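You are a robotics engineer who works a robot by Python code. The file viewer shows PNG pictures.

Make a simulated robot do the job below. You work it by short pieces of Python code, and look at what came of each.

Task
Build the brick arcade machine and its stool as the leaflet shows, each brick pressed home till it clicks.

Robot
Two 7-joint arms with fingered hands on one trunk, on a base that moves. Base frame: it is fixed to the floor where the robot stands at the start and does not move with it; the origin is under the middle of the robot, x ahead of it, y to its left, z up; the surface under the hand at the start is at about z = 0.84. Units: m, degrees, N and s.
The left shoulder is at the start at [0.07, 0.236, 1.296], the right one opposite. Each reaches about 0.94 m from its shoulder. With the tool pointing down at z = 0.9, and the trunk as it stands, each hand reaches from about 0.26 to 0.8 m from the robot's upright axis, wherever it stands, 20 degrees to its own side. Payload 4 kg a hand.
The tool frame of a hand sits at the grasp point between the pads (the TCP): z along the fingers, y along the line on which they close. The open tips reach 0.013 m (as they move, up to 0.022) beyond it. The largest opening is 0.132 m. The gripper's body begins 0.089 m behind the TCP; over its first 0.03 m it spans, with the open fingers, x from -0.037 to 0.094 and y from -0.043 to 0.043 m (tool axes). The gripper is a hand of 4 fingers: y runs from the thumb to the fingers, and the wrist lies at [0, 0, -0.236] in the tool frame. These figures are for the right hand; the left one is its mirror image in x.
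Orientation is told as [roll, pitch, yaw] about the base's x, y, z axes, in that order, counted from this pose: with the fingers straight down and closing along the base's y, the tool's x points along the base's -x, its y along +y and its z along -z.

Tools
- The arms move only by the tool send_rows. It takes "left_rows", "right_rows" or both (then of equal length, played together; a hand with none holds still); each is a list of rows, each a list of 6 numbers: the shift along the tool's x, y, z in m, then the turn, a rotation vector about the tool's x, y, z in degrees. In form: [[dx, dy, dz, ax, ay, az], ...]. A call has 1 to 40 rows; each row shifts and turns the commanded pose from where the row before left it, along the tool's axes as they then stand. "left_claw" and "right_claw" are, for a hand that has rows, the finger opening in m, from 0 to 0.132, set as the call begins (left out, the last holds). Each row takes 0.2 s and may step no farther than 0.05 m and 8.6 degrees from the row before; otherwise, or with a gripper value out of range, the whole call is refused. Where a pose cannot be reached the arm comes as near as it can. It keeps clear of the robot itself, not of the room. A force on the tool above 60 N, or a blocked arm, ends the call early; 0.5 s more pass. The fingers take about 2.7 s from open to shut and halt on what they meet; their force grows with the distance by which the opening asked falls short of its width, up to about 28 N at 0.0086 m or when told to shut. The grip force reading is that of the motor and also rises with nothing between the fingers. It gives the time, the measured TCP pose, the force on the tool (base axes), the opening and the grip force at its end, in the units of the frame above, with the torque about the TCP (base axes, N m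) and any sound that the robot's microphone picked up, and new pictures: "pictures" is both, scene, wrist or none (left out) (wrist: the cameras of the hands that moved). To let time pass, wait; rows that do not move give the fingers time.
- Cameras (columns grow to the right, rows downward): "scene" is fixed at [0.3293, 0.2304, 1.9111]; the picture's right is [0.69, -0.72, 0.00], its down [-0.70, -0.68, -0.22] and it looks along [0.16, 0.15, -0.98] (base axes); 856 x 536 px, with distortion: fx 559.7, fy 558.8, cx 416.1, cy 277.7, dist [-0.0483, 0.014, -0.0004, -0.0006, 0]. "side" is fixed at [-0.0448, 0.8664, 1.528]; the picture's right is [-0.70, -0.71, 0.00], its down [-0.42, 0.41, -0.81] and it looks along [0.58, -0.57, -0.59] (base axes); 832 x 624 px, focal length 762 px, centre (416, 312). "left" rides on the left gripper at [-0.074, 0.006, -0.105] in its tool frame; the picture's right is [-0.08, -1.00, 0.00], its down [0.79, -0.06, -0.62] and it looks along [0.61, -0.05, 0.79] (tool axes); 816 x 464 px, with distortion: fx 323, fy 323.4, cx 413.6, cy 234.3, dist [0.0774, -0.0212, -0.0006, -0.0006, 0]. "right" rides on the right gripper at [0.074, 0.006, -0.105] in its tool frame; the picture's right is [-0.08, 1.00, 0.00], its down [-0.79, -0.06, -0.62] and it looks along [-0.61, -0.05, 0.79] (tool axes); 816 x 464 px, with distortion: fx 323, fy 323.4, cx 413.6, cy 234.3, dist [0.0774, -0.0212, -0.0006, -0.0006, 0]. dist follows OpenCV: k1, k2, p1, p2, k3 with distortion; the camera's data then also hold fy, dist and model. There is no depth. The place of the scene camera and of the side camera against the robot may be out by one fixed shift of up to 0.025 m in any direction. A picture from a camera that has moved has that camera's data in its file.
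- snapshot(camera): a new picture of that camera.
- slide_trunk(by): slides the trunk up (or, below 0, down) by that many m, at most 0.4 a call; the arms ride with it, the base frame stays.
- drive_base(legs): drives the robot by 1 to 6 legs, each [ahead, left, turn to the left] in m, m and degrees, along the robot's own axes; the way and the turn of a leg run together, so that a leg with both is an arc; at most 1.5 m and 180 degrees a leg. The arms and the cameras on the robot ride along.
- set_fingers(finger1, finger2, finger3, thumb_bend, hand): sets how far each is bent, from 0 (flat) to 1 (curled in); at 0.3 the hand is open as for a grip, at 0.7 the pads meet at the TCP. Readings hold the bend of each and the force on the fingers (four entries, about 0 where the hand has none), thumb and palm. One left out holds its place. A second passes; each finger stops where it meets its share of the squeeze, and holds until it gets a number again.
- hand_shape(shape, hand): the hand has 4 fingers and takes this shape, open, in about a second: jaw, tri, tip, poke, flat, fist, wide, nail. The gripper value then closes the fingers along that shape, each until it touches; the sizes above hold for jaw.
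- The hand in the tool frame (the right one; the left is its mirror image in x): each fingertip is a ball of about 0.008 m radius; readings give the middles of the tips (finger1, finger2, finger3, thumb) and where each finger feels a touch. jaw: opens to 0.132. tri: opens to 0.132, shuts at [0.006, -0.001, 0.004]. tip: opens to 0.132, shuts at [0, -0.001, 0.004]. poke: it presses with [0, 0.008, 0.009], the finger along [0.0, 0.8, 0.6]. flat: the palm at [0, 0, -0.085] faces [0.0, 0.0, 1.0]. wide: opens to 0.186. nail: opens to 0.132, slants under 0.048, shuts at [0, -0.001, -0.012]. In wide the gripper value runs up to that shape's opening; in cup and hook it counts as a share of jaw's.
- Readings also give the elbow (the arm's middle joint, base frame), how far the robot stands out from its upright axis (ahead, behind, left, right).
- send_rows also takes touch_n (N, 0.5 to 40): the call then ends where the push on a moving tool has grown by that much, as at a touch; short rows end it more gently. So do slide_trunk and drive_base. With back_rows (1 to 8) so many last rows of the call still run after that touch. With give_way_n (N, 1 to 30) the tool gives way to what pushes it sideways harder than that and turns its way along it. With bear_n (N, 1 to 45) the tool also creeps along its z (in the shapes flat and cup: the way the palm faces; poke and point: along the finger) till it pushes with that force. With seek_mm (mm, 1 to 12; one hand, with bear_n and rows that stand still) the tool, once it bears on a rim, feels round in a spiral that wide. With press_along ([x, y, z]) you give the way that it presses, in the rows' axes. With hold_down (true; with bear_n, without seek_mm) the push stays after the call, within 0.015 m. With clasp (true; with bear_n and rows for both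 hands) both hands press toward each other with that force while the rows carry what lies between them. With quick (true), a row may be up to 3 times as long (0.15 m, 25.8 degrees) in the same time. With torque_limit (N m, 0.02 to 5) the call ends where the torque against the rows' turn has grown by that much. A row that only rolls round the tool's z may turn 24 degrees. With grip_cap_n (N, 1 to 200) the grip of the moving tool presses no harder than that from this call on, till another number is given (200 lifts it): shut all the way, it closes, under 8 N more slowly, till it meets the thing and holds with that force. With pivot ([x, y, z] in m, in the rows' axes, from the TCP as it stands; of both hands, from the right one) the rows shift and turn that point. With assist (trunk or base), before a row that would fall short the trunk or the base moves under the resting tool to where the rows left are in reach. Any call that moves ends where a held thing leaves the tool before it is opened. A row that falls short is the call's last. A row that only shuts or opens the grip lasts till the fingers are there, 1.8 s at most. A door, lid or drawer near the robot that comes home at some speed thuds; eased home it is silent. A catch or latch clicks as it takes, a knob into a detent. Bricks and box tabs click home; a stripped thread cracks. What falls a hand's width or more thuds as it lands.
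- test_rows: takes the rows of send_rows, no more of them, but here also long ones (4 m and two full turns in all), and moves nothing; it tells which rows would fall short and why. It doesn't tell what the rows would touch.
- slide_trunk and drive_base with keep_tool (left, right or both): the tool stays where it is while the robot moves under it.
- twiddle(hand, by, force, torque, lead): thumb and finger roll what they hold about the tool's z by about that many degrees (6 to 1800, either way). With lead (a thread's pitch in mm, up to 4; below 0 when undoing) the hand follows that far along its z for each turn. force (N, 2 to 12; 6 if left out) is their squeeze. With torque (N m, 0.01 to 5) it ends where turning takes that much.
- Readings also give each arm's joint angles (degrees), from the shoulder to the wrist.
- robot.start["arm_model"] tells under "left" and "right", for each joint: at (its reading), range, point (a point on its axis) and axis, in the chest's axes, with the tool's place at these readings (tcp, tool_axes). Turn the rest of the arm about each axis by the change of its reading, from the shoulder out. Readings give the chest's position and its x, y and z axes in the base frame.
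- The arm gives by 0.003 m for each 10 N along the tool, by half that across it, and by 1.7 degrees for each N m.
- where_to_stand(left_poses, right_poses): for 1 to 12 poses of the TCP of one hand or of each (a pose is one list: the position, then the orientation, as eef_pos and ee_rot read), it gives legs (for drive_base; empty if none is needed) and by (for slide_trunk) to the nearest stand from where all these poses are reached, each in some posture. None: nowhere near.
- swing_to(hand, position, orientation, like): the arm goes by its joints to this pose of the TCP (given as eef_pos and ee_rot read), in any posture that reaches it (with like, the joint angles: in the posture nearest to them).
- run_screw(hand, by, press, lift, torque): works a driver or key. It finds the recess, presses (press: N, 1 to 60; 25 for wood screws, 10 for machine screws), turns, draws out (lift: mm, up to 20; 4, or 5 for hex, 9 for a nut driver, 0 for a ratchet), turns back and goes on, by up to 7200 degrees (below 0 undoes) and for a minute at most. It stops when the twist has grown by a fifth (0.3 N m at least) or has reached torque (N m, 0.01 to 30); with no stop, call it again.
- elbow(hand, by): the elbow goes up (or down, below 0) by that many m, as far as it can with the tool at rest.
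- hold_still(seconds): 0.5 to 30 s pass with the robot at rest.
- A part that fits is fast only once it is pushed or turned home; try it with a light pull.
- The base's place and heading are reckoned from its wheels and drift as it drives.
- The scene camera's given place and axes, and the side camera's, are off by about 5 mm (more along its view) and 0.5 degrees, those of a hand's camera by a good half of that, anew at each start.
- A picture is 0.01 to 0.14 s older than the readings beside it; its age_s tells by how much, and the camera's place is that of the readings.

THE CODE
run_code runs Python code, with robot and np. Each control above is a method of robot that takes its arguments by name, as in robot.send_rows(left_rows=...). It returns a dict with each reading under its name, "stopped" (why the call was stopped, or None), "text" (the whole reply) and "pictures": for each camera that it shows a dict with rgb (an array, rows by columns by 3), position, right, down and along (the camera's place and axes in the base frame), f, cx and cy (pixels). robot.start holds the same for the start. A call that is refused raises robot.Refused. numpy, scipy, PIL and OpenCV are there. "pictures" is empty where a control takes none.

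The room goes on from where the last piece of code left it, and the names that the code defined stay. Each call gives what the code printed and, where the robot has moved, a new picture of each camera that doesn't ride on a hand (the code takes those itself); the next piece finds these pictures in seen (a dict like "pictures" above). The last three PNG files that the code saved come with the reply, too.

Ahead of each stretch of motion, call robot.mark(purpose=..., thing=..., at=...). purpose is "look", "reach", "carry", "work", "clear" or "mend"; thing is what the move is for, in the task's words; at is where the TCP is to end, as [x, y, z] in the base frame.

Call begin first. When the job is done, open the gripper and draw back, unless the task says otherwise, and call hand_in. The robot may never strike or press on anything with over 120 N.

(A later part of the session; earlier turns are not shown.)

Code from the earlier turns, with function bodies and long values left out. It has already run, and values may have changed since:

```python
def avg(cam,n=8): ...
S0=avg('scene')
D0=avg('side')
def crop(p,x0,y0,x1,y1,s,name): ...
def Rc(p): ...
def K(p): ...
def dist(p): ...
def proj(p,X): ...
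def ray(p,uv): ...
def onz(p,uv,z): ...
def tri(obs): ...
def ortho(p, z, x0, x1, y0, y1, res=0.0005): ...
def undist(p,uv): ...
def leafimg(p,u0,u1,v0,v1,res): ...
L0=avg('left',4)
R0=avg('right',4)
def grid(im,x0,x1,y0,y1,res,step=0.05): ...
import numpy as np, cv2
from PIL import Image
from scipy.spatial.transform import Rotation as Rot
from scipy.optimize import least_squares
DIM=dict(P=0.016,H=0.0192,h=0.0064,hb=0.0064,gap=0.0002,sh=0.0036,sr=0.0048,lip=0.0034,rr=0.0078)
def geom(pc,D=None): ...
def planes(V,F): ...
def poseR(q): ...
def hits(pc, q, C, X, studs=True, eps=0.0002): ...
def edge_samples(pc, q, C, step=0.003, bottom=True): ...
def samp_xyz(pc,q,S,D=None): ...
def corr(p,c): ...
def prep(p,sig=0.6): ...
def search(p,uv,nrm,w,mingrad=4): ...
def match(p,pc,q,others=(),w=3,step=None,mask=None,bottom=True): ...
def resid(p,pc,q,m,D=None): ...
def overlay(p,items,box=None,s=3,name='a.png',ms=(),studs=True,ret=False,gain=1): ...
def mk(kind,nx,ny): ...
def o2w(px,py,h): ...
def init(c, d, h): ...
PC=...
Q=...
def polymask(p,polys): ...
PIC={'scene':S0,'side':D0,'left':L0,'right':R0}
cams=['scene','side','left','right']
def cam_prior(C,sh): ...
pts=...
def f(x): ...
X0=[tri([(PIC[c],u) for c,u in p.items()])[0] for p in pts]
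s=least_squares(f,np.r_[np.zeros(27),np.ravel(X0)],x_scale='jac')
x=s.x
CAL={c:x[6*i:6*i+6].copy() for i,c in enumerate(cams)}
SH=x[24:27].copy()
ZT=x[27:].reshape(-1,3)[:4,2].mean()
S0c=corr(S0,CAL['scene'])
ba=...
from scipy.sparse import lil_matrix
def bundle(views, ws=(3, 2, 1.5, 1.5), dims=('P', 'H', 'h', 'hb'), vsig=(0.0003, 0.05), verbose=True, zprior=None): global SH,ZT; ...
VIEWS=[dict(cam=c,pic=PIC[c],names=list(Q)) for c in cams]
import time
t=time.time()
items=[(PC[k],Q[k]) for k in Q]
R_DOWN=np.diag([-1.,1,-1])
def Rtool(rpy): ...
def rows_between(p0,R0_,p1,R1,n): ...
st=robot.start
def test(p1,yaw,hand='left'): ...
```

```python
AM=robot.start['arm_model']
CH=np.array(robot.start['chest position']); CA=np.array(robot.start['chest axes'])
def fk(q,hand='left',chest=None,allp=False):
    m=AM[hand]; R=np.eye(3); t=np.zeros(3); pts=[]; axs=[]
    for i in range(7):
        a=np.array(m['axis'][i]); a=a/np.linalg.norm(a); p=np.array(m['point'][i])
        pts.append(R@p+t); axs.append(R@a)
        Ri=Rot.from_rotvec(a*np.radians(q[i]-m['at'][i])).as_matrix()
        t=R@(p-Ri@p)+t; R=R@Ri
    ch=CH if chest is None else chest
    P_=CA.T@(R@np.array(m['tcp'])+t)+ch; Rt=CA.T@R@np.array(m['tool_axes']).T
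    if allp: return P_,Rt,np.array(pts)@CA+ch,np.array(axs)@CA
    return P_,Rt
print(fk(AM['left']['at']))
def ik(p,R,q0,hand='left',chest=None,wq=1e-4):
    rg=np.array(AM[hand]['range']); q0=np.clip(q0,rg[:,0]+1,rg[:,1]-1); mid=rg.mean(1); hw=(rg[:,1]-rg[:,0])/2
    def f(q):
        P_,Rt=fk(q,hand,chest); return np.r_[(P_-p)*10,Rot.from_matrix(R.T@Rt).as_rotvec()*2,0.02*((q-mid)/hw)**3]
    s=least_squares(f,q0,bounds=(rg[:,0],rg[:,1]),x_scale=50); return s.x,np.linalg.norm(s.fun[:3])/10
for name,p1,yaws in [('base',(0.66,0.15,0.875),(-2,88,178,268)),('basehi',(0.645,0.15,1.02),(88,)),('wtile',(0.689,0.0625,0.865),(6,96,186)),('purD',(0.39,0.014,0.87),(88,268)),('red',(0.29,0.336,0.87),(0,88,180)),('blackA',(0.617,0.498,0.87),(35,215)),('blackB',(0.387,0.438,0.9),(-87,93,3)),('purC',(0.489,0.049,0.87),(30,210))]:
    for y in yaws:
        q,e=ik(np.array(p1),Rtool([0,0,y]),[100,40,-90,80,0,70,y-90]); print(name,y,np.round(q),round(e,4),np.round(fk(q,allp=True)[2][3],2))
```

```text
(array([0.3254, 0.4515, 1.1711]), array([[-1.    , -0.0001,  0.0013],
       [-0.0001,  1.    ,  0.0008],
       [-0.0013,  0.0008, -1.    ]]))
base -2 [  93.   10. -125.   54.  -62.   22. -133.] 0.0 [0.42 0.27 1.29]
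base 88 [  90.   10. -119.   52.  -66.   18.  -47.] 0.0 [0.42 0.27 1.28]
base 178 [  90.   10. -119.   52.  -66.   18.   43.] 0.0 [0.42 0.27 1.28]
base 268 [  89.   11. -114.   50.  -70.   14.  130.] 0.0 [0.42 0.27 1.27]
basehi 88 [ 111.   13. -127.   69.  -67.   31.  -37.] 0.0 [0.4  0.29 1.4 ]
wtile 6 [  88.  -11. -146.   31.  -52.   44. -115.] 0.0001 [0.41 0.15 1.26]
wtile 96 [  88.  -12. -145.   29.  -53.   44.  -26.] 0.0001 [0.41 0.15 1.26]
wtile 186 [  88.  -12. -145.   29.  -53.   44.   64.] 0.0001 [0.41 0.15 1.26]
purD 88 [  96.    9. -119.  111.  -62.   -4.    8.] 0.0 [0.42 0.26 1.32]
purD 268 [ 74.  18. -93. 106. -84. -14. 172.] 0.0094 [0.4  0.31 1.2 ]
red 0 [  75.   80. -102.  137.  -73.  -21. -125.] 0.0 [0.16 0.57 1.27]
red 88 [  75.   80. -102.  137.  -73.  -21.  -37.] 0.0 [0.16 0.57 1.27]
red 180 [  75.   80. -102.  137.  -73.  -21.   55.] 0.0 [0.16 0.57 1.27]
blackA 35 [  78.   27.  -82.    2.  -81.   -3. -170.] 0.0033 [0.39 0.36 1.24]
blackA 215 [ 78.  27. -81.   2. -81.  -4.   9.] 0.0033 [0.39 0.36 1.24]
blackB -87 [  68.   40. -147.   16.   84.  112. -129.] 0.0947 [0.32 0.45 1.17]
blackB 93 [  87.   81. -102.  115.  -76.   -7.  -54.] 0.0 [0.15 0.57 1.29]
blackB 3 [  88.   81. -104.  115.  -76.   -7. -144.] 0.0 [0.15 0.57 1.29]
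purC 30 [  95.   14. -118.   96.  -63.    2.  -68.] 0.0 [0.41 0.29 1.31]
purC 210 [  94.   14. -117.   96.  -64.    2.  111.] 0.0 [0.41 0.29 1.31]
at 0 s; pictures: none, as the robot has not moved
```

```python
q0=np.array(AM['left']['at'])
ph=np.array([Q['blackB'][0],Q['blackB'][1],0.945]); yw=Q['blackB'][3]+90
q1,e=ik(ph,Rtool([0,0,yw]),[90,70,-100,110,-70,0,-50]); print(np.round(q1),e)
for t in np.linspace(0,1,7):
    P_,Rt,pts_,_=fk(q0+(q1-q0)*t,allp=True); print(np.round(P_,3),np.round(Rt[:,2],2),np.round(pts_[3],2))
LOG=[]
def show(r,keys=('eef_pos','ee_rot','ft_force','torque','gripper_width','grip_force','finger forces','fingertips','joint angles')):
    global st
    if 'left_eef_pos' in r: st=r
    LOG.append(r['text'])
    skip=('right_','left_','trunk travel','robot x','stands out','chest','time')
    print('t',r.get('time'),'stopped:',r['stopped'],'|',' | '.join(l for l in r['text'].split('\n') if not l.startswith(skip)))
    print('  ',{k:r.get('left_'+k) for k in keys},'chest',r.get('chest position'))
    return r
robot.mark(purpose='reach',thing='black 2x4 brick',at=[float(ph[0]),float(ph[1]),0.872])
r=show(robot.hand_shape(shape='tip',hand='left')); print(r['text'])
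p=robot.snapshot(camera='left')['pictures']['left']; Image.fromarray(p['rgb']).save('a.png'); Ltip=p
```

```text
[ 100.   83. -108.  118.  -82.   -3.  -52.] 2.1874013493470333e-05
[0.325 0.451 1.171] [ 0.  0. -1.] [0.03 0.49 1.53]
[0.315 0.486 1.133] [ 0.08 -0.08 -0.99] [-0.    0.53  1.47]
[0.314 0.493 1.081] [ 0.11 -0.16 -0.98] [-0.01  0.55  1.41]
[0.325 0.478 1.028] [ 0.1  -0.21 -0.97] [0.01 0.57 1.35]
[0.342 0.454 0.984] [ 0.07 -0.21 -0.98] [0.05 0.58 1.31]
[0.363 0.436 0.956] [ 0.02 -0.15 -0.99] [0.09 0.58 1.29]
[0.387 0.438 0.945] [ 0. -0. -1.] [0.14 0.58 1.3 ]
t 0.9 stopped: None | 
   {'eef_pos': [0.3283, 0.4531, 1.1687], 'ee_rot': [-0.1, 0.1, 0.0], 'ft_force': [-0.5, -0.2, 0.5], 'torque': [-0.05, -0.01, 0.04], 'gripper_width': 0.1319, 'grip_force': 0.0, 'finger forces': [0.0, 0.0, 0.0, 0.1, 0.1, 0.1], 'fingertips': [[-0.0225, 0.0989, -0.0087], [-0.0003, 0.074, 0.0054], [0.0222, 0.0998, -0.0087], [-0.0003, -0.0758, 0.0027]], 'joint angles': [16.2, 133.7, -10.2, 128.2, -68.3, 38.0, -144.7]} chest [0.0028, 0.0017, 1.296]
time: 0.9
left_eef_pos: [0.3283, 0.4531, 1.1687]
left_ee_rot: [-0.1, 0.1, 0.0]
left_ft_force: [-0.5, -0.2, 0.5]
left_torque: [-0.05, -0.01, 0.04]
left_gripper_width: 0.1319
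left_grip_force: 0.0
left_shape: tip
left_bend: [0.04, 0.3, 0.04, 0.25]
left_finger forces: [0.0, 0.0, 0.0, 0.1, 0.1, 0.1]
left_fingertips: [[-0.0225, 0.0989, -0.0087], [-0.0003, 0.074, 0.0054], [0.0222, 0.0998, -0.0087], [-0.0003, -0.0758, 0.0027]]
left_joint angles: [16.2, 133.7, -10.2, 128.2, -68.3, 38.0, -144.7]
left_elbow: [0.0348, 0.4896, 1.5308]
right_eef_pos: [0.4085, 0.0408, 1.1308]
right_ee_rot: [-0.2, 0.2, 0.1]
right_ft_force: [1.5, -0.1, 0.2]
right_torque: [0.02, 0.0, 0.01]
right_gripper_width: 0.1319
right_grip_force: 0.0
right_shape: jaw
right_bend: [0.3, 0.3, 0.3, 0.3]
right_finger forces: [0.0, 0.0, 0.0, 0.0, 0.1, 0.0]
right_fingertips: [[0.0235, 0.0743, 0.0049], [0.0002, 0.0741, 0.0047], [-0.0231, 0.0737, 0.0056], [0.0002, -0.0751, 0.0041]]
right_joint angles: [130.7, 5.9, -106.5, 109.4, -64.4, 34.1, 105.4]
right_elbow: [0.3393, -0.2389, 1.5142]
trunk travel left (down, up): [-0.775, 0.165]
robot x, y, heading: [0.0007, 0.0011, -0.2]
stands out: [0.459, 0.288, 0.575, 0.31]
chest position: [0.0028, 0.0017, 1.296]
chest axes: [[1.0, 0.0, -0.0024], [0.0, 1.0, -0.0017], [0.0024, 0.0017, 1.0]]
at 1 s; pictures: scene, side, a.png
```

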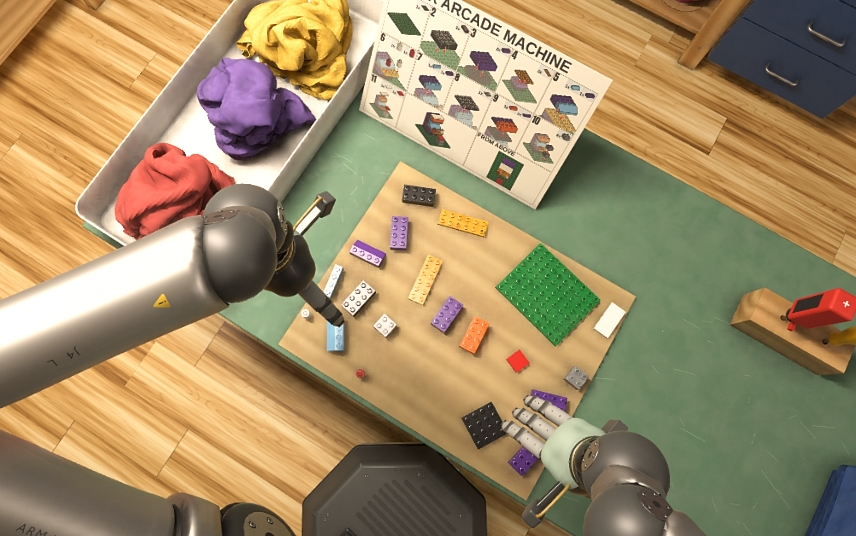

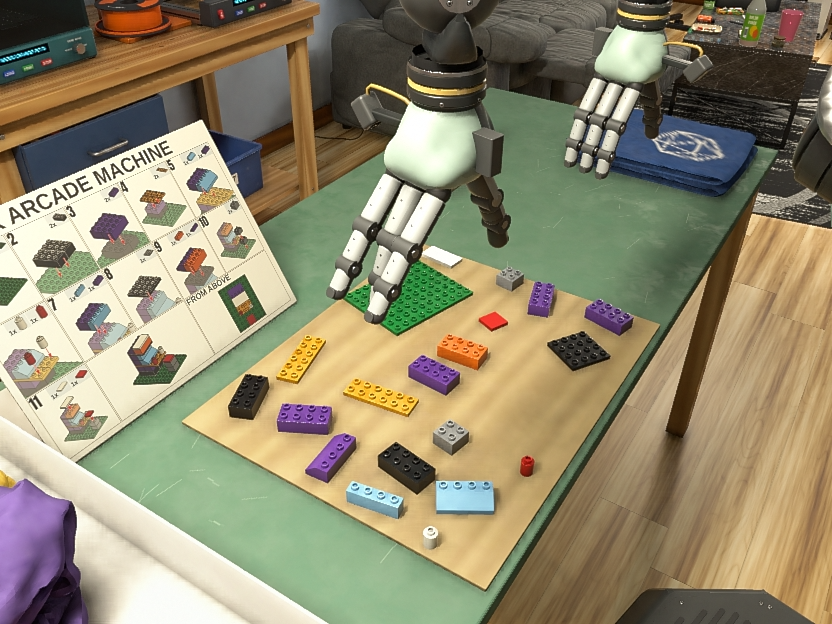

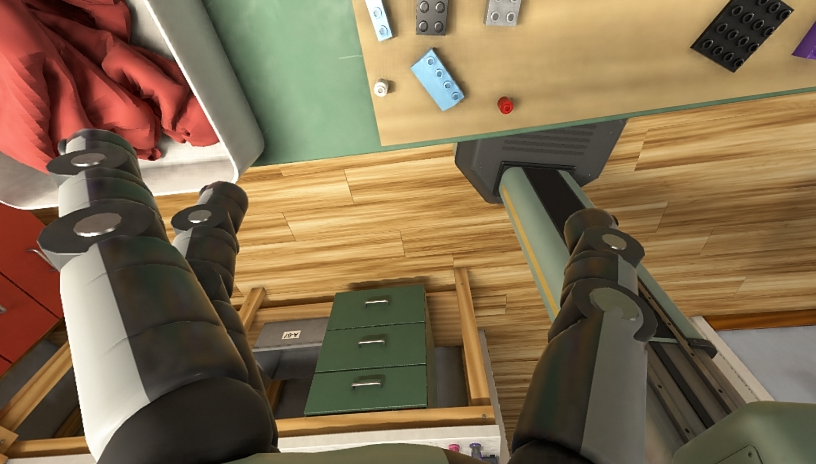

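```python
def scan(p,yaw,seed,chest=None,j1s=range(20,171,15)):
    R=Rtool([0,0,yaw]); rg=np.array(AM['left']['range']); out=[]
    for j1 in j1s:
        best=None
        for sd in (seed,[j1,90,-60,110,-70,20,yaw-140],[j1,20,-130,60,-60,20,yaw-130]):
            def f(x):
                P_,Rt=fk(np.r_[j1,x],'left',chest); return np.r_[(P_-p)*10,Rot.from_matrix(R.T@Rt).as_rotvec()*2]
            s=least_squares(f,np.clip(sd[1:],rg[1:,0]+1,rg[1:,1]-1),bounds=(rg[1:,0],rg[1:,1]),x_scale=50,max_nfev=40)
            if s.cost<1e-7: best=np.r_[j1,s.x]; break
        if best is not None: print('   ',np.round(best),np.round(fk(best,chest=chest,allp=True)[2][3],2))
for p,y in [(ph,yw),(np.array([0.66,0.146,0.88]),178),(np.array([0.617,0.498,0.87]),215),(np.array([0.645,0.146,1.02]),88)]:
    print(p,y); scan(p,y,q1)
```

```text
[0.3868 0.4382 0.945 ] 92.65382954524733
    [  95.   83. -103.  118.  -83.   -3.  -53.] [0.14 0.58 1.3 ]
    [ 110.   82. -119.  118.  -80.   -2.  -52.] [0.15 0.58 1.31]
    [ 125.   80. -136.  118.  -77.   -1.  -52.] [0.15 0.57 1.32]
[0.66  0.146 0.88 ] 178
    [  50.   -8.   17.   47.  -75. -109.  -22.] [0.35 0.19 1.1 ]
    [ 80.  11. -89.  42. -82.  -6.  29.] [0.41 0.27 1.24]
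    [  95.    8. -130.   56.  -59.   25.   51.] [0.42 0.26 1.31]
[0.617 0.498 0.87 ] 215
    [ 50.  24.  28.  38. -76. -98. -15.] [0.33 0.39 1.12]
    [ 80.  41. -95.  37. -77.   5.  32.] [0.35 0.44 1.24]
    [  95.   40. -137.   51.  -56.   29.   54.] [0.35 0.44 1.3 ]
[0.645 0.146 1.02 ] 88
    [ 110.   13. -125.   68.  -69.   29.  -38.] [0.4  0.29 1.4 ]
at 1 s; pictures: none, as the robot has not moved
```

```python
r=show(robot.swing_to(hand='left',position=[float(a) for a in ph],orientation=[0,0,float(yw)],like=[116,81,-126,118,-79,-2,-52]))
def wpic(n=3):
    p=avg('left',n); p['st']=st; return p
L1=wpic()
items=[(PC[k],Q[k]) for k in Q]
overlay(corr(L1,CAL['left']),items,None,2,'a.png')
```

```text
t 5.6 stopped: None | 
   {'eef_pos': [0.3861, 0.4377, 0.9451], 'ee_rot': [0.1, 0.0, 92.4], 'ft_force': [-0.1, 0.2, 0.5], 'torque': [-0.01, 0.05, -0.04], 'gripper_width': 0.1319, 'grip_force': 0.0, 'finger forces': [0.0, 0.1, 0.0, 0.0, 0.0, 0.1], 'fingertips': [[-0.0231, 0.1034, -0.012], [-0.0003, 0.074, 0.0054], [0.0226, 0.1026, -0.012], [0.0007, -0.0762, 0.0036]], 'joint angles': [109.1, 82.4, -117.7, 119.1, -81.1, -2.2, -51.6]} chest [0.0034, 0.003, 1.2956]
at 6 s; pictures: scene, side, a.png
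```

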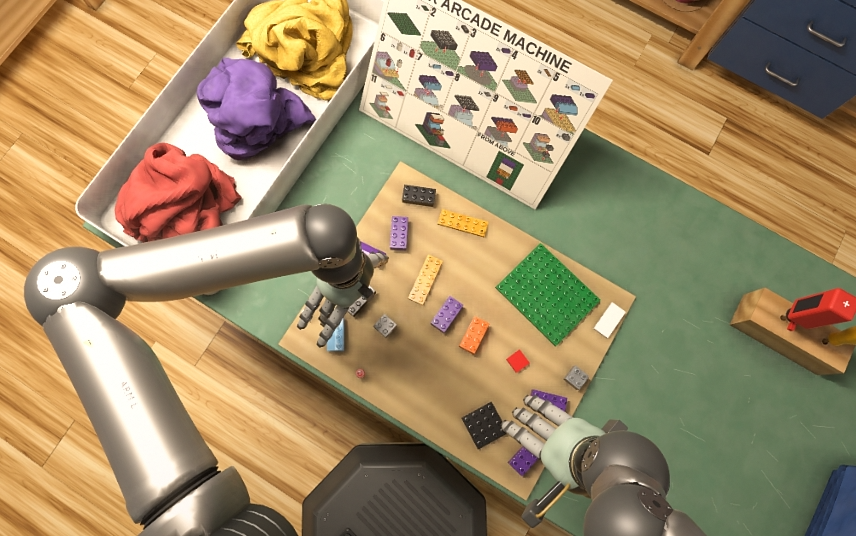

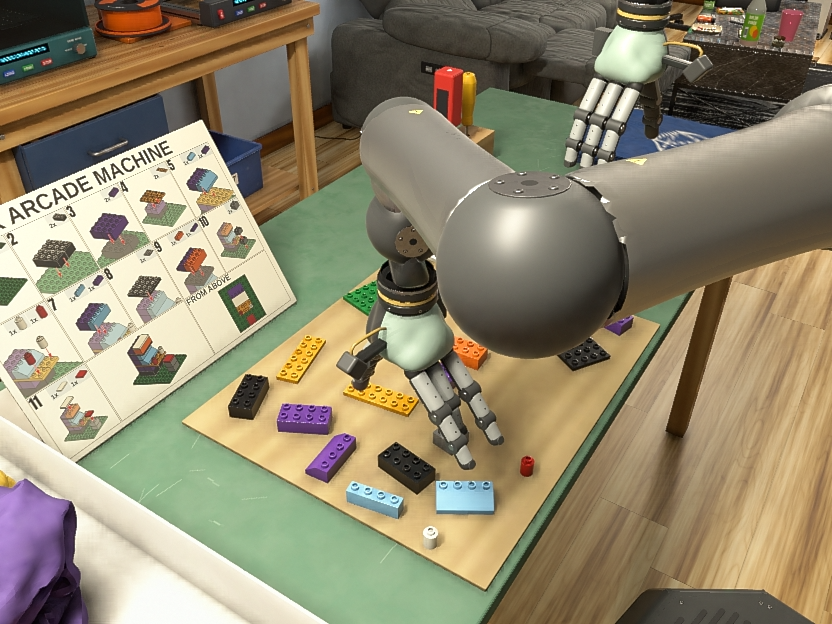

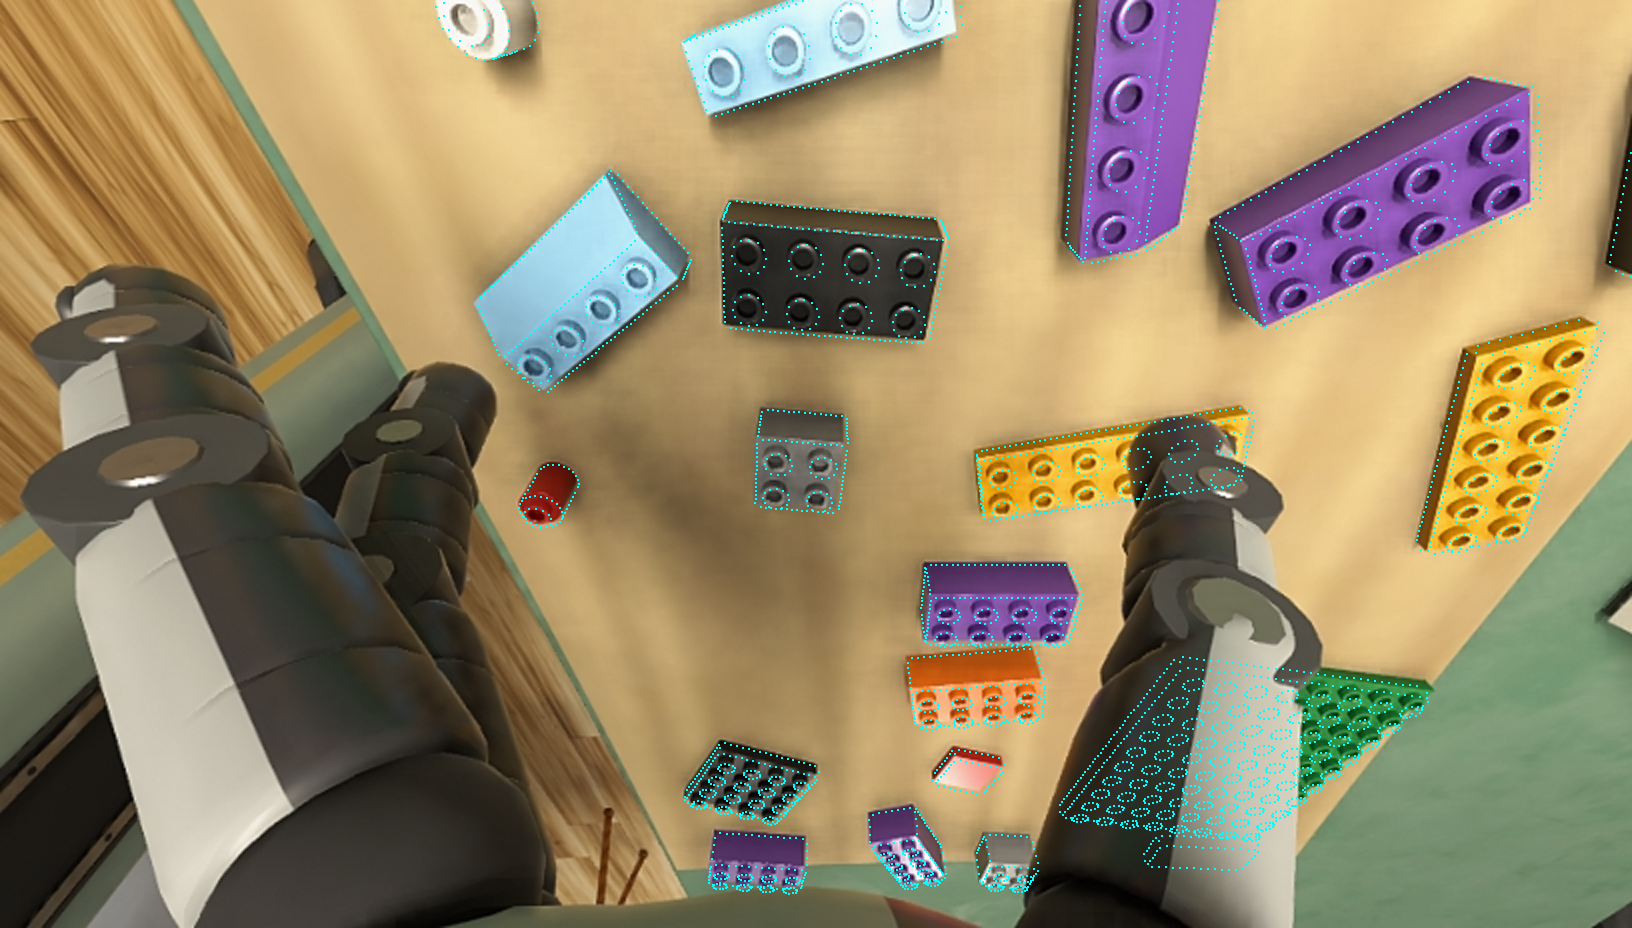

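```python
lib2=r'''
def tool_of(s): return np.array(s['left_eef_pos']),Rtool(s['left_ee_rot'])
def fmask(p,s=None):
    s=s or p['st']; T,R=tool_of(s); pc=corr(p,CAL['left']); m=np.zeros(p['rgb'].shape[:2],np.uint8)
    rng=np.random.default_rng(0); U=rng.normal(size=(150,3)); U/=np.linalg.norm(U,axis=1,keepdims=True)
    for i,t in enumerate(np.array(s['left_fingertips'])):
        sg=-1 if i==3 else 1; b=np.array([t[0],sg*0.034,-0.088]); d=b-t; L=np.linalg.norm(d); d/=L
        out=np.array([0,-d[2],d[1]])*sg; bow=np.sqrt(max(0.108**2-L*L,0))*0.42
        ch=[(t,0.0095),(t+d*L*0.2+out*bow*0.7,0.0135),(t+d*L*0.52+out*bow,0.0165),(b,0.018)]
        for (a,ra),(c,rc) in zip(ch[:-1],ch[1:]):
            X=np.r_[a+ra*U,c+rc*U]@R.T+T; cc=(X-pc['position'])@Rc(pc).T
            X=X[(cc[:,2]>0.005)&(np.hypot(cc[:,0],cc[:,1])<1.9*cc[:,2])]
            if len(X)>3: cv2.fillConvexPoly(m,cv2.convexHull(np.round(proj(pc,X)).astype(np.int32)),1)
    m[440:]=1
    return m
_match0=match
def match(p,pc,q,others=(),w=3,step=None,mask=None,bottom=True,near=3.0):
    m=_match0(p,pc,q,others,w,step,mask,bottom)
    if not m: return m
    # inner edges that lie within a few pixels of an outline cannot be told from it
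    dd=np.linalg.norm(p['position']-np.array(q[:3]))
    S=edge_samples(pc,q,p['position'],max(0.0008,1.5*dd/p['f'])); S=S[S[:,3]!=1]
    X,T=samp_xyz(pc,q,S); uv=proj(p,X); t2=proj(p,X+T*1e-3)-uv; t2/=np.linalg.norm(t2,axis=1,keepdims=True)
    u0=proj(p,samp_xyz(pc,q,m['S'])[0])
    D=np.linalg.norm(u0[:,None]-uv[None],axis=2); par=np.abs(m['n']@t2.T)<0.35
    keep=(m['S'][:,3]!=1)|~((D<near)&par).any(1)
    if keep.sum()<3: return None
    return {k:v[keep] for k,v in m.items()}
def wpic(n=3):
    p=avg('left',n); p['st']=st; p['mask']=fmask(p); return p
def drawmask(im,p,s,box=(0,0)):
    cs,_=cv2.findContours(p['mask'],cv2.RETR_LIST,cv2.CHAIN_APPROX_SIMPLE)
    cv2.polylines(im,[((c-np.array(box[:2]))*s).astype(np.int32) for c in cs],True,(255,255,0),1); return im
'''
exec(lib2)
L1['mask']=fmask(L1)
VIEWS.append(dict(cam='left',pic=L1,names=[n for n in Q if n!='wtile'],wf=1.5))
for v in VIEWS[:4]: pass
M=bundle(VIEWS,dims=('P','H','h','gap'),vsig=(0.0003,0.08),ws=(2.5,1.5,1.5))
items=[(PC[k],Q[k]) for k in Q]
pc1=corr(L1,CAL['left']+VIEWS[-1]['d'])
Image.fromarray(drawmask(overlay(pc1,items,None,2,ret=True),L1,2)).save('a.png')
overlay(pc1,items,(520,20,816,280),5,'b.png',studs=True)
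crop(L1,520,20,816,280,5,'c.png')
```

```text
scene mm [-6.07 13.78  0.53] deg [ 0.03 -0.43 -0.18] +- [3.4 3.2 2.5] [0.17 0.18 0.12]
side mm [ 8.9   7.46 -7.89] deg [-0.08 -0.36  0.26] +- [1.6 1.6 2.2] [0.06 0.11 0.08]
left mm [ 2.37 -0.42 -1.92] deg [-0.08 -0.04  0.39] +- [0.6 1.  1.2] [0.08 0.1  0.1 ]
right mm [ 0.05 -2.43 -0.44] deg [0.13 0.07 0.1 ] +- [1.3 1.3 1.3] [0.11 0.11 0.11]
ZT 0.8457 +- 0.0017 SH [-0.0126 -0.0025 -0.0032] {'P': np.float64(16.04), 'H': np.float64(18.58), 'h': np.float64(5.93), 'gap': np.float64(0.52)}
scene 671 med 0.14 d [0. 0. 0.] [0. 0. 0.]
side 1113 med 0.11 d [0. 0. 0.] [0. 0. 0.]
left 242 med 0.16 d [ 0.02 -0.02 -0.01] [-0.02 -0.02  0.03]
right 591 med 0.12 d [ 0.   -0.05 -0.01] [0.02 0.01 0.02]
left 1258 med 0.11 d [ 0.03  0.01 -0.03] [0.   0.01 0.03]
at 6 s; pictures: a.png, b.png, c.png
```

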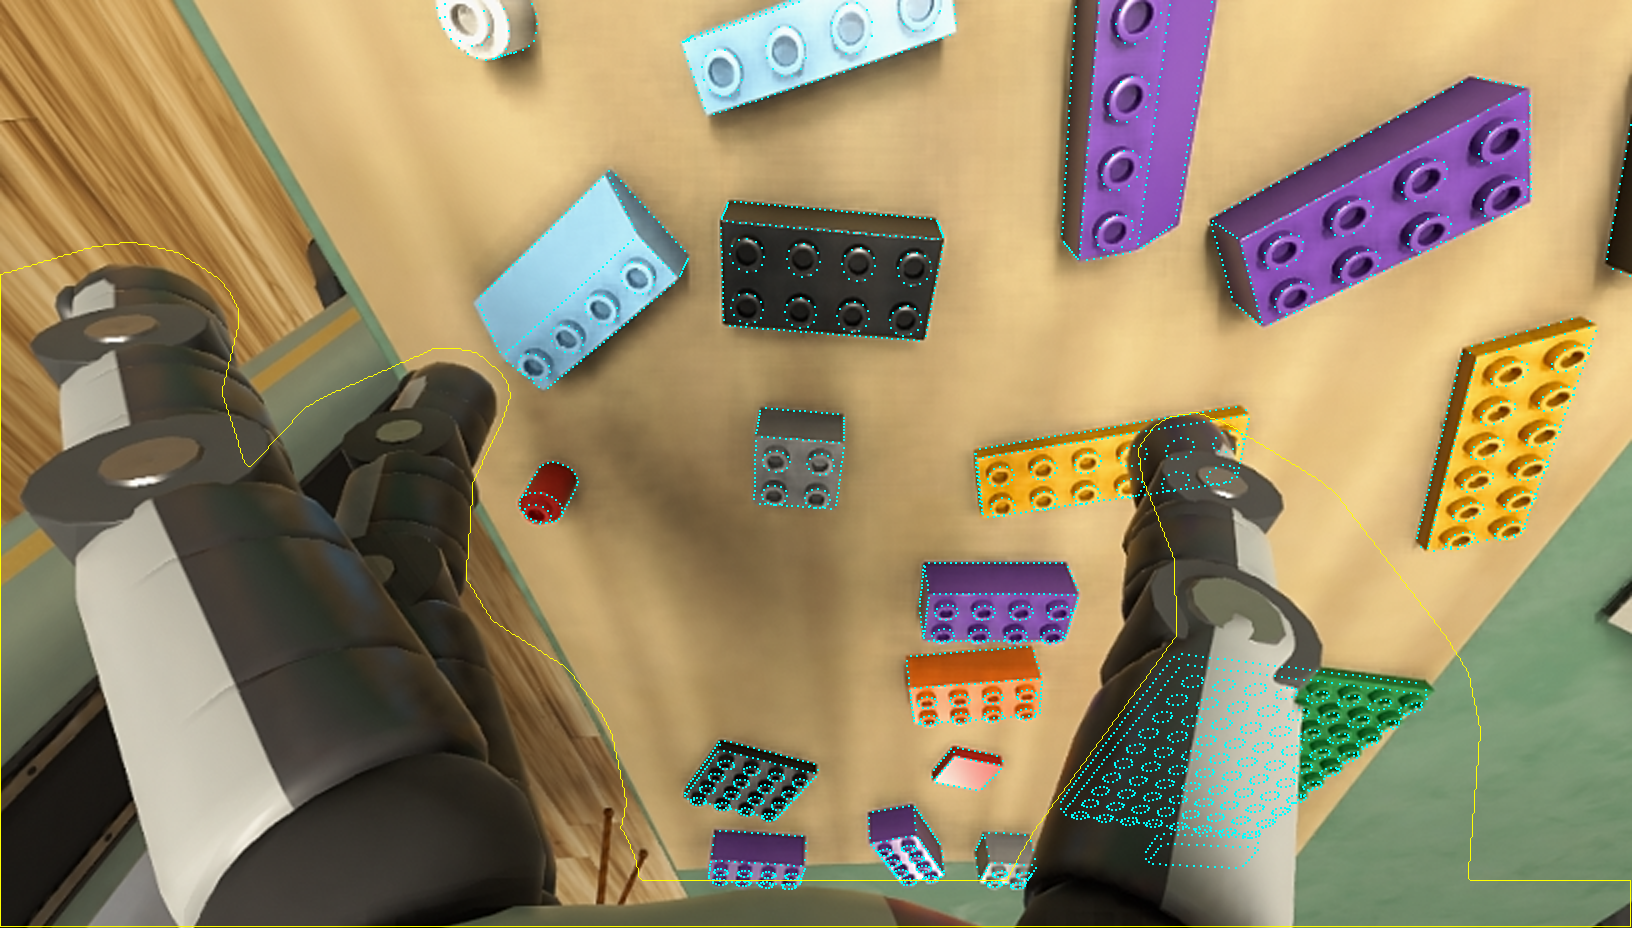

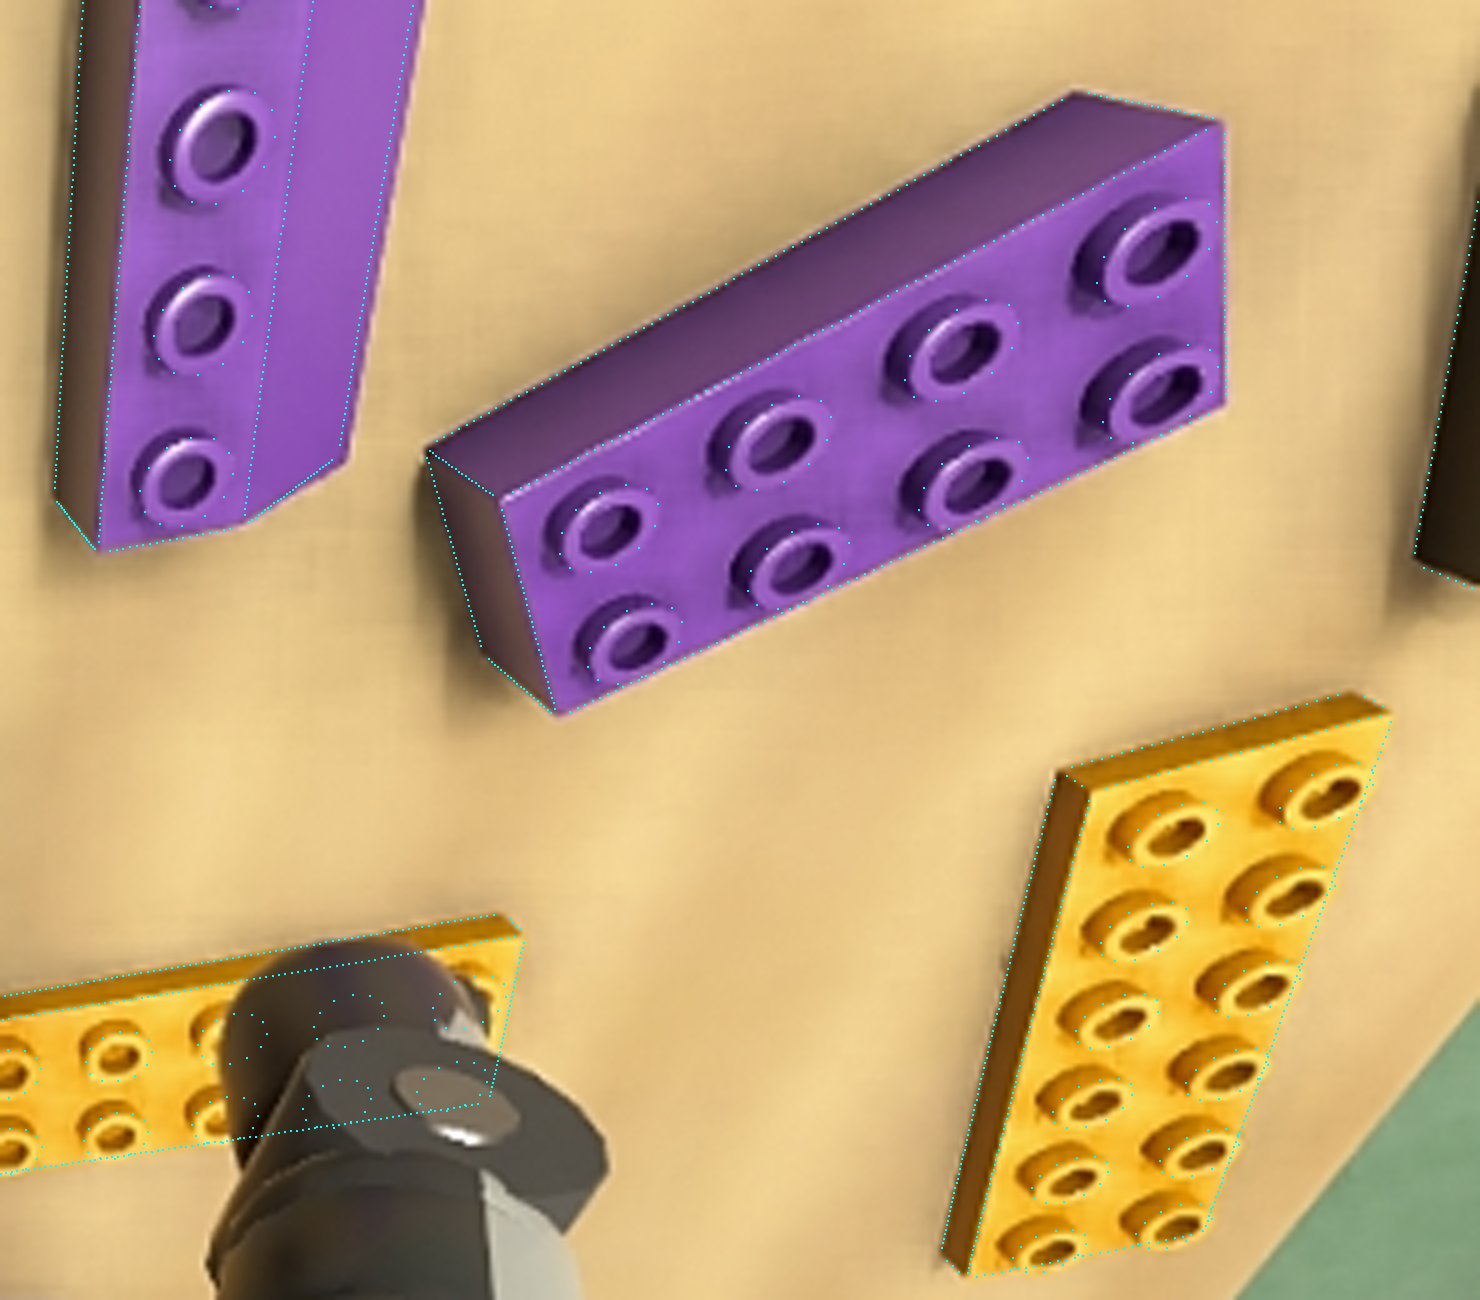

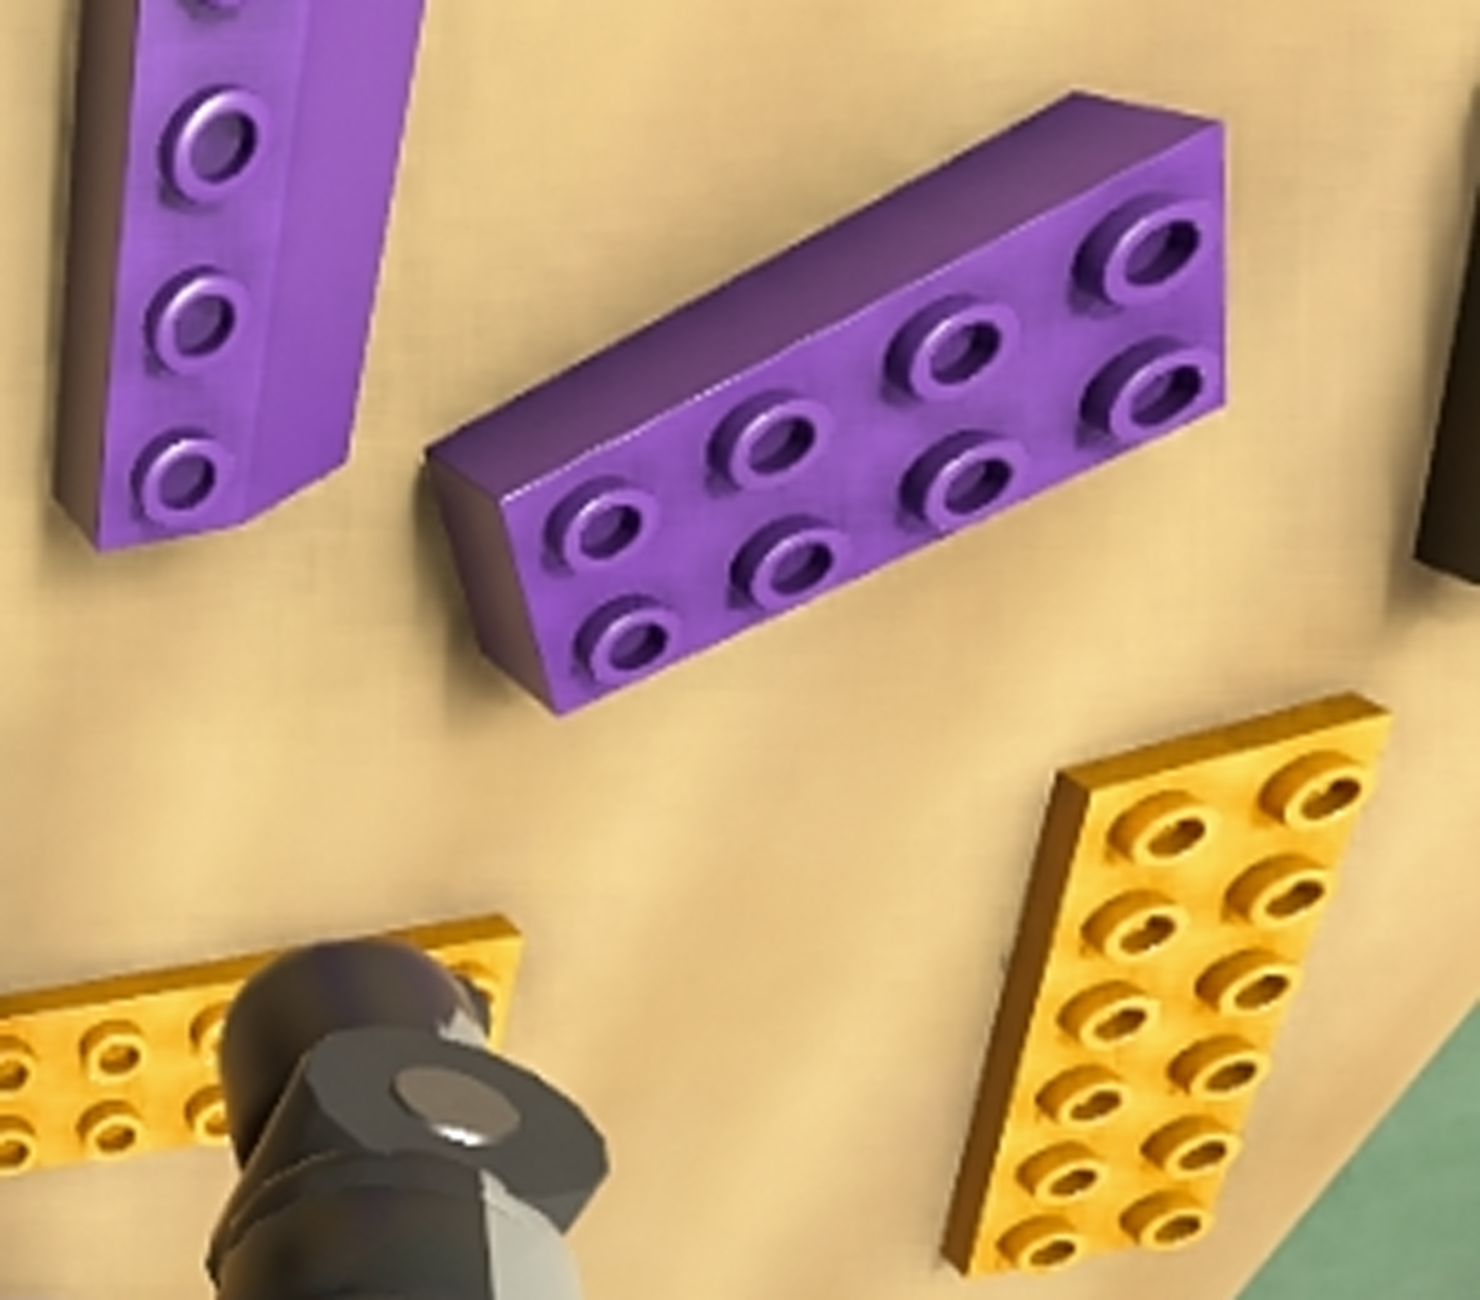

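```python
DIM['P']=0.016
M=bundle(VIEWS,dims=('H','h','gap'),vsig=(0.0003,0.08),ws=(1.5,1.5))
def dist_piece(X,pc,q):
    V,F,st_,h_=geom(pc); Xl=(X-np.array(q[:3]))@poseR(q); a=V[:,0].max(); b=V[:,1].max()
    top=h_+(DIM['sh'] if len(st_) else 0)
    if pc['kind']=='round': return np.hypot(max(np.hypot(*Xl[:2])-a,0),max(Xl[2]-top,0))
    return np.linalg.norm([max(abs(Xl[0])-a,0),max(abs(Xl[1])-b,0),max(Xl[2]-top,0)])
def clear(n,yaw,width,extra,zc,rest):
    R=Rtool([0,0,yaw]); c=np.array([Q[n][0],Q[n][1],ZT+zc]); y=R[:,1]; x=R[:,0]; o=(width+extra)/2
    bs={'finger':(c+y*(o+0.008),0.008),'thumb':(c-y*(o+0.010),0.010),'idle1':(c+y*0.103+x*0.023+[0,0,0.022],0.008),'idle2':(c+y*0.103-x*0.023+[0,0,0.022],0.008)}
    out={}
    for k,(X,r_) in bs.items():
        d=[(dist_piece(X,PC[m],Q[m])-r_,m) for m in rest if m!=n]; d=min(d); out[k]=(round(d[0]*1e3),d[1])
    return out
rest=list(Q)
for n,yws,wd,zc in [('blackB',(182.6,2.6),.032,.013),('blackA',(215.2,35.2),.064,.013),('purB',(98.3,),.064,.013),('purA',(130.6,),.064,.013),('yelA',(206.7,26.7),.096,.009),('yelB',(109.5,),.096,.009),
   ('purC',(29.5,209.5),.064,.013),('bslope',(134.9,),.064,.012),('red',(88,),.016,.013),('white',(88,),.016,.013),('purD',(88.5,),.064,.013),('blue',(112.6,),.064,.013),('bplate',(71.5,),.064,.009),('pslope',(197.6,),.064,.012),('orange',(105.9,),.064,.013),('greyA',(91.8,),.032,.013),('greyB',(93.3,),.032,.013),('wtile',(96.1,),.064,.009),('rtile',(79,),.032,.009)]:
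    for y in yws: print(n,y,clear(n,y,wd,0.012,zc,rest))
    rest.remove(n)
print(clear('blackB',92.6,.064,0.012,.013,list(Q)))
# basket rim
for a,b in [((215.5,293),None)]: pass
print(Q['blackB'])
```

```text
scene mm [-5.8  13.35  1.38] deg [ 0.05 -0.41 -0.19] +- [3.3 3.2 2. ] [0.17 0.17 0.12]
side mm [ 8.67  7.51 -7.1 ] deg [-0.08 -0.37  0.26] +- [1.5 1.6 1.6] [0.06 0.11 0.08]
left mm [ 2.39 -0.41 -1.92] deg [-0.08 -0.03  0.4 ] +- [0.6 1.  1.2] [0.08 0.09 0.1 ]
right mm [ 0.45 -2.35 -0.37] deg [0.11 0.08 0.09] +- [1.  1.3 1.3] [0.11 0.11 0.11]
ZT 0.846 +- 0.0015 SH [-0.0121 -0.0025 -0.0037] {'H': np.float64(18.55), 'h': np.float64(5.92), 'gap': np.float64(0.45)}
scene 668 med 0.14 d [0. 0. 0.] [0. 0. 0.]
side 1111 med 0.11 d [0. 0. 0.] [0. 0. 0.]
left 240 med 0.16 d [ 0.03 -0.03  0.  ] [-0.02 -0.01  0.03]
right 587 med 0.12 d [ 0.01 -0.05 -0.01] [0.02 0.01 0.02]
left 1259 med 0.11 d [ 0.03  0.02 -0.05] [0.01 0.01 0.03]
blackB 182.6 {'finger': (19, 'greyA'), 'thumb': (10, 'blue'), 'idle1': (15, 'greyA'), 'idle2': (11, 'greyA')}
blackB 2.6 {'finger': (14, 'blue'), 'thumb': (15, 'greyA'), 'idle1': (33, 'blue'), 'idle2': (21, 'blue')}
blackA 215.2 {'finger': (12, 'yelA'), 'thumb': (43, 'purA'), 'idle1': (47, 'yelA'), 'idle2': (18, 'yelA')}
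blackA 35.2 {'finger': (45, 'purA'), 'thumb': (10, 'yelA'), 'idle1': (58, 'purA'), 'idle2': (88, 'purA')}
purB 98.3 {'finger': (46, 'orange'), 'thumb': (39, 'orange'), 'idle1': (66, 'orange'), 'idle2': (39, 'greyA')}
purA 130.6 {'finger': (15, 'pslope'), 'thumb': (68, 'yelA'), 'idle1': (19, 'yelB'), 'idle2': (29, 'pslope')}
yelA 206.7 {'finger': (77, 'base'), 'thumb': (74, 'yelB'), 'idle1': (55, 'base'), 'idle2': (35, 'base')}
yelA 26.7 {'finger': (76, 'yelB'), 'thumb': (73, 'base'), 'idle1': (76, 'yelB'), 'idle2': (113, 'yelB')}
yelB 109.5 {'finger': (36, 'greyA'), 'thumb': (93, 'pslope'), 'idle1': (29, 'greyA'), 'idle2': (1, 'greyA')}
purC 29.5 {'finger': (37, 'rtile'), 'thumb': (26, 'greyB'), 'idle1': (18, 'bplate'), 'idle2': (38, 'rtile')}
purC 209.5 {'finger': (28, 'greyB'), 'thumb': (34, 'rtile'), 'idle1': (47, 'greyB'), 'idle2': (72, 'greyB')}
bslope 134.9 {'finger': (40, 'red'), 'thumb': (13, 'blue'), 'idle1': (24, 'red'), 'idle2': (61, 'red')}
red 88 {'finger': (95, 'greyA'), 'thumb': (48, 'greyA'), 'idle1': (179, 'greyA'), 'idle2': (153, 'white')}
white 88 {'finger': (62, 'blue'), 'thumb': (14, 'blue'), 'idle1': (145, 'blue'), 'idle2': (144, 'blue')}
purD 88.5 {'finger': (57, 'bplate'), 'thumb': (56, 'bplate'), 'idle1': (101, 'bplate'), 'idle2': (65, 'bplate')}
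blue 112.6 {'finger': (97, 'greyA'), 'thumb': (8, 'pslope'), 'idle1': (89, 'greyA'), 'idle2': (130, 'greyA')}
bplate 71.5 {'finger': (145, 'orange'), 'thumb': (65, 'rtile'), 'idle1': (200, 'orange'), 'idle2': (171, 'orange')}
pslope 197.6 {'finger': (93, 'greyA'), 'thumb': (151, 'greyA'), 'idle1': (111, 'greyA'), 'idle2': (66, 'greyA')}
orange 105.9 {'finger': (74, 'rtile'), 'thumb': (41, 'base'), 'idle1': (101, 'rtile'), 'idle2': (116, 'greyA')}
greyA 91.8 {'finger': (243, 'rtile'), 'thumb': (189, 'base'), 'idle1': (275, 'rtile'), 'idle2': (307, 'rtile')}
greyB 93.3 {'finger': (73, 'base'), 'thumb': (50, 'base'), 'idle1': (115, 'rtile'), 'idle2': (75, 'rtile')}
wtile 96.1 {'finger': (34, 'base'), 'thumb': (34, 'base'), 'idle1': (68, 'base'), 'idle2': (27, 'base')}
rtile 79 {'finger': (94, 'base'), 'thumb': (30, 'base'), 'idle1': (170, 'base'), 'idle2': (163, 'base')}
{'finger': (-7, 'bslope'), 'thumb': (17, 'pslope'), 'idle1': (5, 'bslope'), 'idle2': (21, 'bslope')}
[np.float64(0.3867668671419826), np.float64(0.437696619461181), np.float64(0.8460023504457664), np.float64(2.768198364535653)]
at 6 s; pictures: none, as the robot has not moved
```

```python
lib3=r'''
from scipy.spatial.transform import Slerp
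from math import comb
def bez(C,s):
    C=np.array(C,float); n=len(C)-1; s=np.asarray(s)[:,None]
    return sum(comb(n,i)*s**i*(1-s)**(n-i)*C[i] for i in range(n+1))
def ease(t,a=0.3):
    t=np.asarray(t,float); v=1/(1-a)
    return np.where(t<a,v*t*t/(2*a),np.where(t>1-a,1-v*(1-t)**2/(2*a),v*(t-a/2)))
def plan(ctrl,rpy,s=None,hand='left',vmax=0.04,wmax=8.2,nmin=1,turn=(0,1),ea=0.25):
    s=s or st; p0=np.array(s[hand+'_eef_pos']); r0=np.array(s[hand+'_ee_rot'],float); r1=np.array(rpy,float)
    if hand=='left' and r0[2]<-60: r0[2]+=360
    C=[p0]+[np.array(c,float) for c in ctrl]
    u=np.linspace(0,1,400); B=bez(C,u); L=np.r_[0,np.cumsum(np.linalg.norm(np.diff(B,axis=0),axis=1))]
    for n in range(nmin,41):
        t=ease(np.linspace(0,1,n+1),ea) if n>2 else np.linspace(0,1,n+1)
        Pp=bez(C,np.interp(t*L[-1],L,u)) if L[-1]>1e-6 else np.repeat([p0],n+1,0)
        w=np.clip((t-turn[0])/(turn[1]-turn[0]),0,1)
        Rs=[Rtool(r0+(r1-r0)*k) for k in w]
        rows=[[float(a) for a in np.r_[Rs[i].T@(Pp[i+1]-Pp[i]),np.degrees(Rot.from_matrix(Rs[i].T@Rs[i+1]).as_rotvec())]] for i in range(n)]
        A=np.array(rows)
        if np.linalg.norm(A[:,:3],axis=1).max()<=vmax and np.linalg.norm(A[:,3:],axis=1).max()<=wmax: return rows
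    raise ValueError('too long')
def go(ctrl,rpy,claw=None,send={},check=True,**k):
    rows=plan(ctrl,rpy,**k)
    if check:
        t=robot.test_rows(left_rows=rows)['text']
        if 'every row is in reach' not in t: print('NOT SENT:',t); raise RuntimeError('reach')
    kw=dict(send)
    if claw is not None: kw['left_claw']=float(claw)
    r=show(robot.send_rows(left_rows=rows,**kw))
    print('   rows',len(rows),'err mm',np.round((np.array(r['left_eef_pos'])-ctrl[-1])*1e3,1))
    return r
def mark(purpose,thing,at): robot.mark(purpose=purpose,thing=thing,at=[round(float(a),4) for a in at])
def show(r):
    global st
    if 'left_eef_pos' in r: st=r
    LOG.append(r['text'])
    skip=('right_','left_','trunk travel','robot x','stands out','chest','time')
    print('t',r.get('time'),'stopped:',r['stopped'],'|',' | '.join(l for l in r['text'].split('\n') if not l.startswith(skip)))
    g=lambda k:r.get('left_'+k)
    known={'eef_pos','ee_rot','ft_force','torque','gripper_width','grip_force','shape','bend','finger forces','fingertips','joint angles','elbow'}
    ex={k:v for k,v in r.items() if k.startswith('left_') and k[5:] not in known}
    print('   pos',g('eef_pos'),g('ee_rot'),'F',g('ft_force'),'T',g('torque'),'w',g('gripper_width'),'gf',g('grip_force'),'ff',g('finger forces'),'tips',g('fingertips')[1],g('fingertips')[3],'j',[round(a) for a in g('joint angles')],'cz',r.get('chest position')[2],ex or '')
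    return r
'''
exec(lib3)
q=Q['blackB']; yw=q[3]+180
mark('reach','black 2x4 brick',[q[0],q[1],ZT+0.026])
r=go([[q[0],q[1],0.912]],[0,0,yw],claw=0.046,ea=0.15)
L2=wpic(); print(st['left_fingertips'])
Image.fromarray(drawmask(overlay(corr(L2,CAL['left']),[(PC[k],Q[k]) for k in Q],None,1.5,ret=True),L2,1.5)).save('a.png')
```

```text
t 8.5 stopped: None | left joints allow a turn about the tool's z of: [210.0, -130.0]
   pos [0.387, 0.4375, 0.9127] [-0.1, -0.1, -176.9] F [-0.1, -0.3, -0.3] T [0.0, 0.01, -0.01] w 0.0449 gf 0.0 ff [0.0, 0.0, 0.0, 0.0, 0.0, 0.0] tips [-0.0007, 0.0305, 0.0054] [-0.0005, -0.0319, 0.004] j [100, 82, -115, 117, -76, -6, 38] cz 1.298 
   rows 13 err mm [ 0.2 -0.2  0.7]
[[-0.0223, 0.1019, -0.0125], [-0.0007, 0.0305, 0.0054], [0.0231, 0.1021, -0.0123], [-0.0005, -0.0319, 0.004]]
at 8 s; pictures: scene, side, a.png
```

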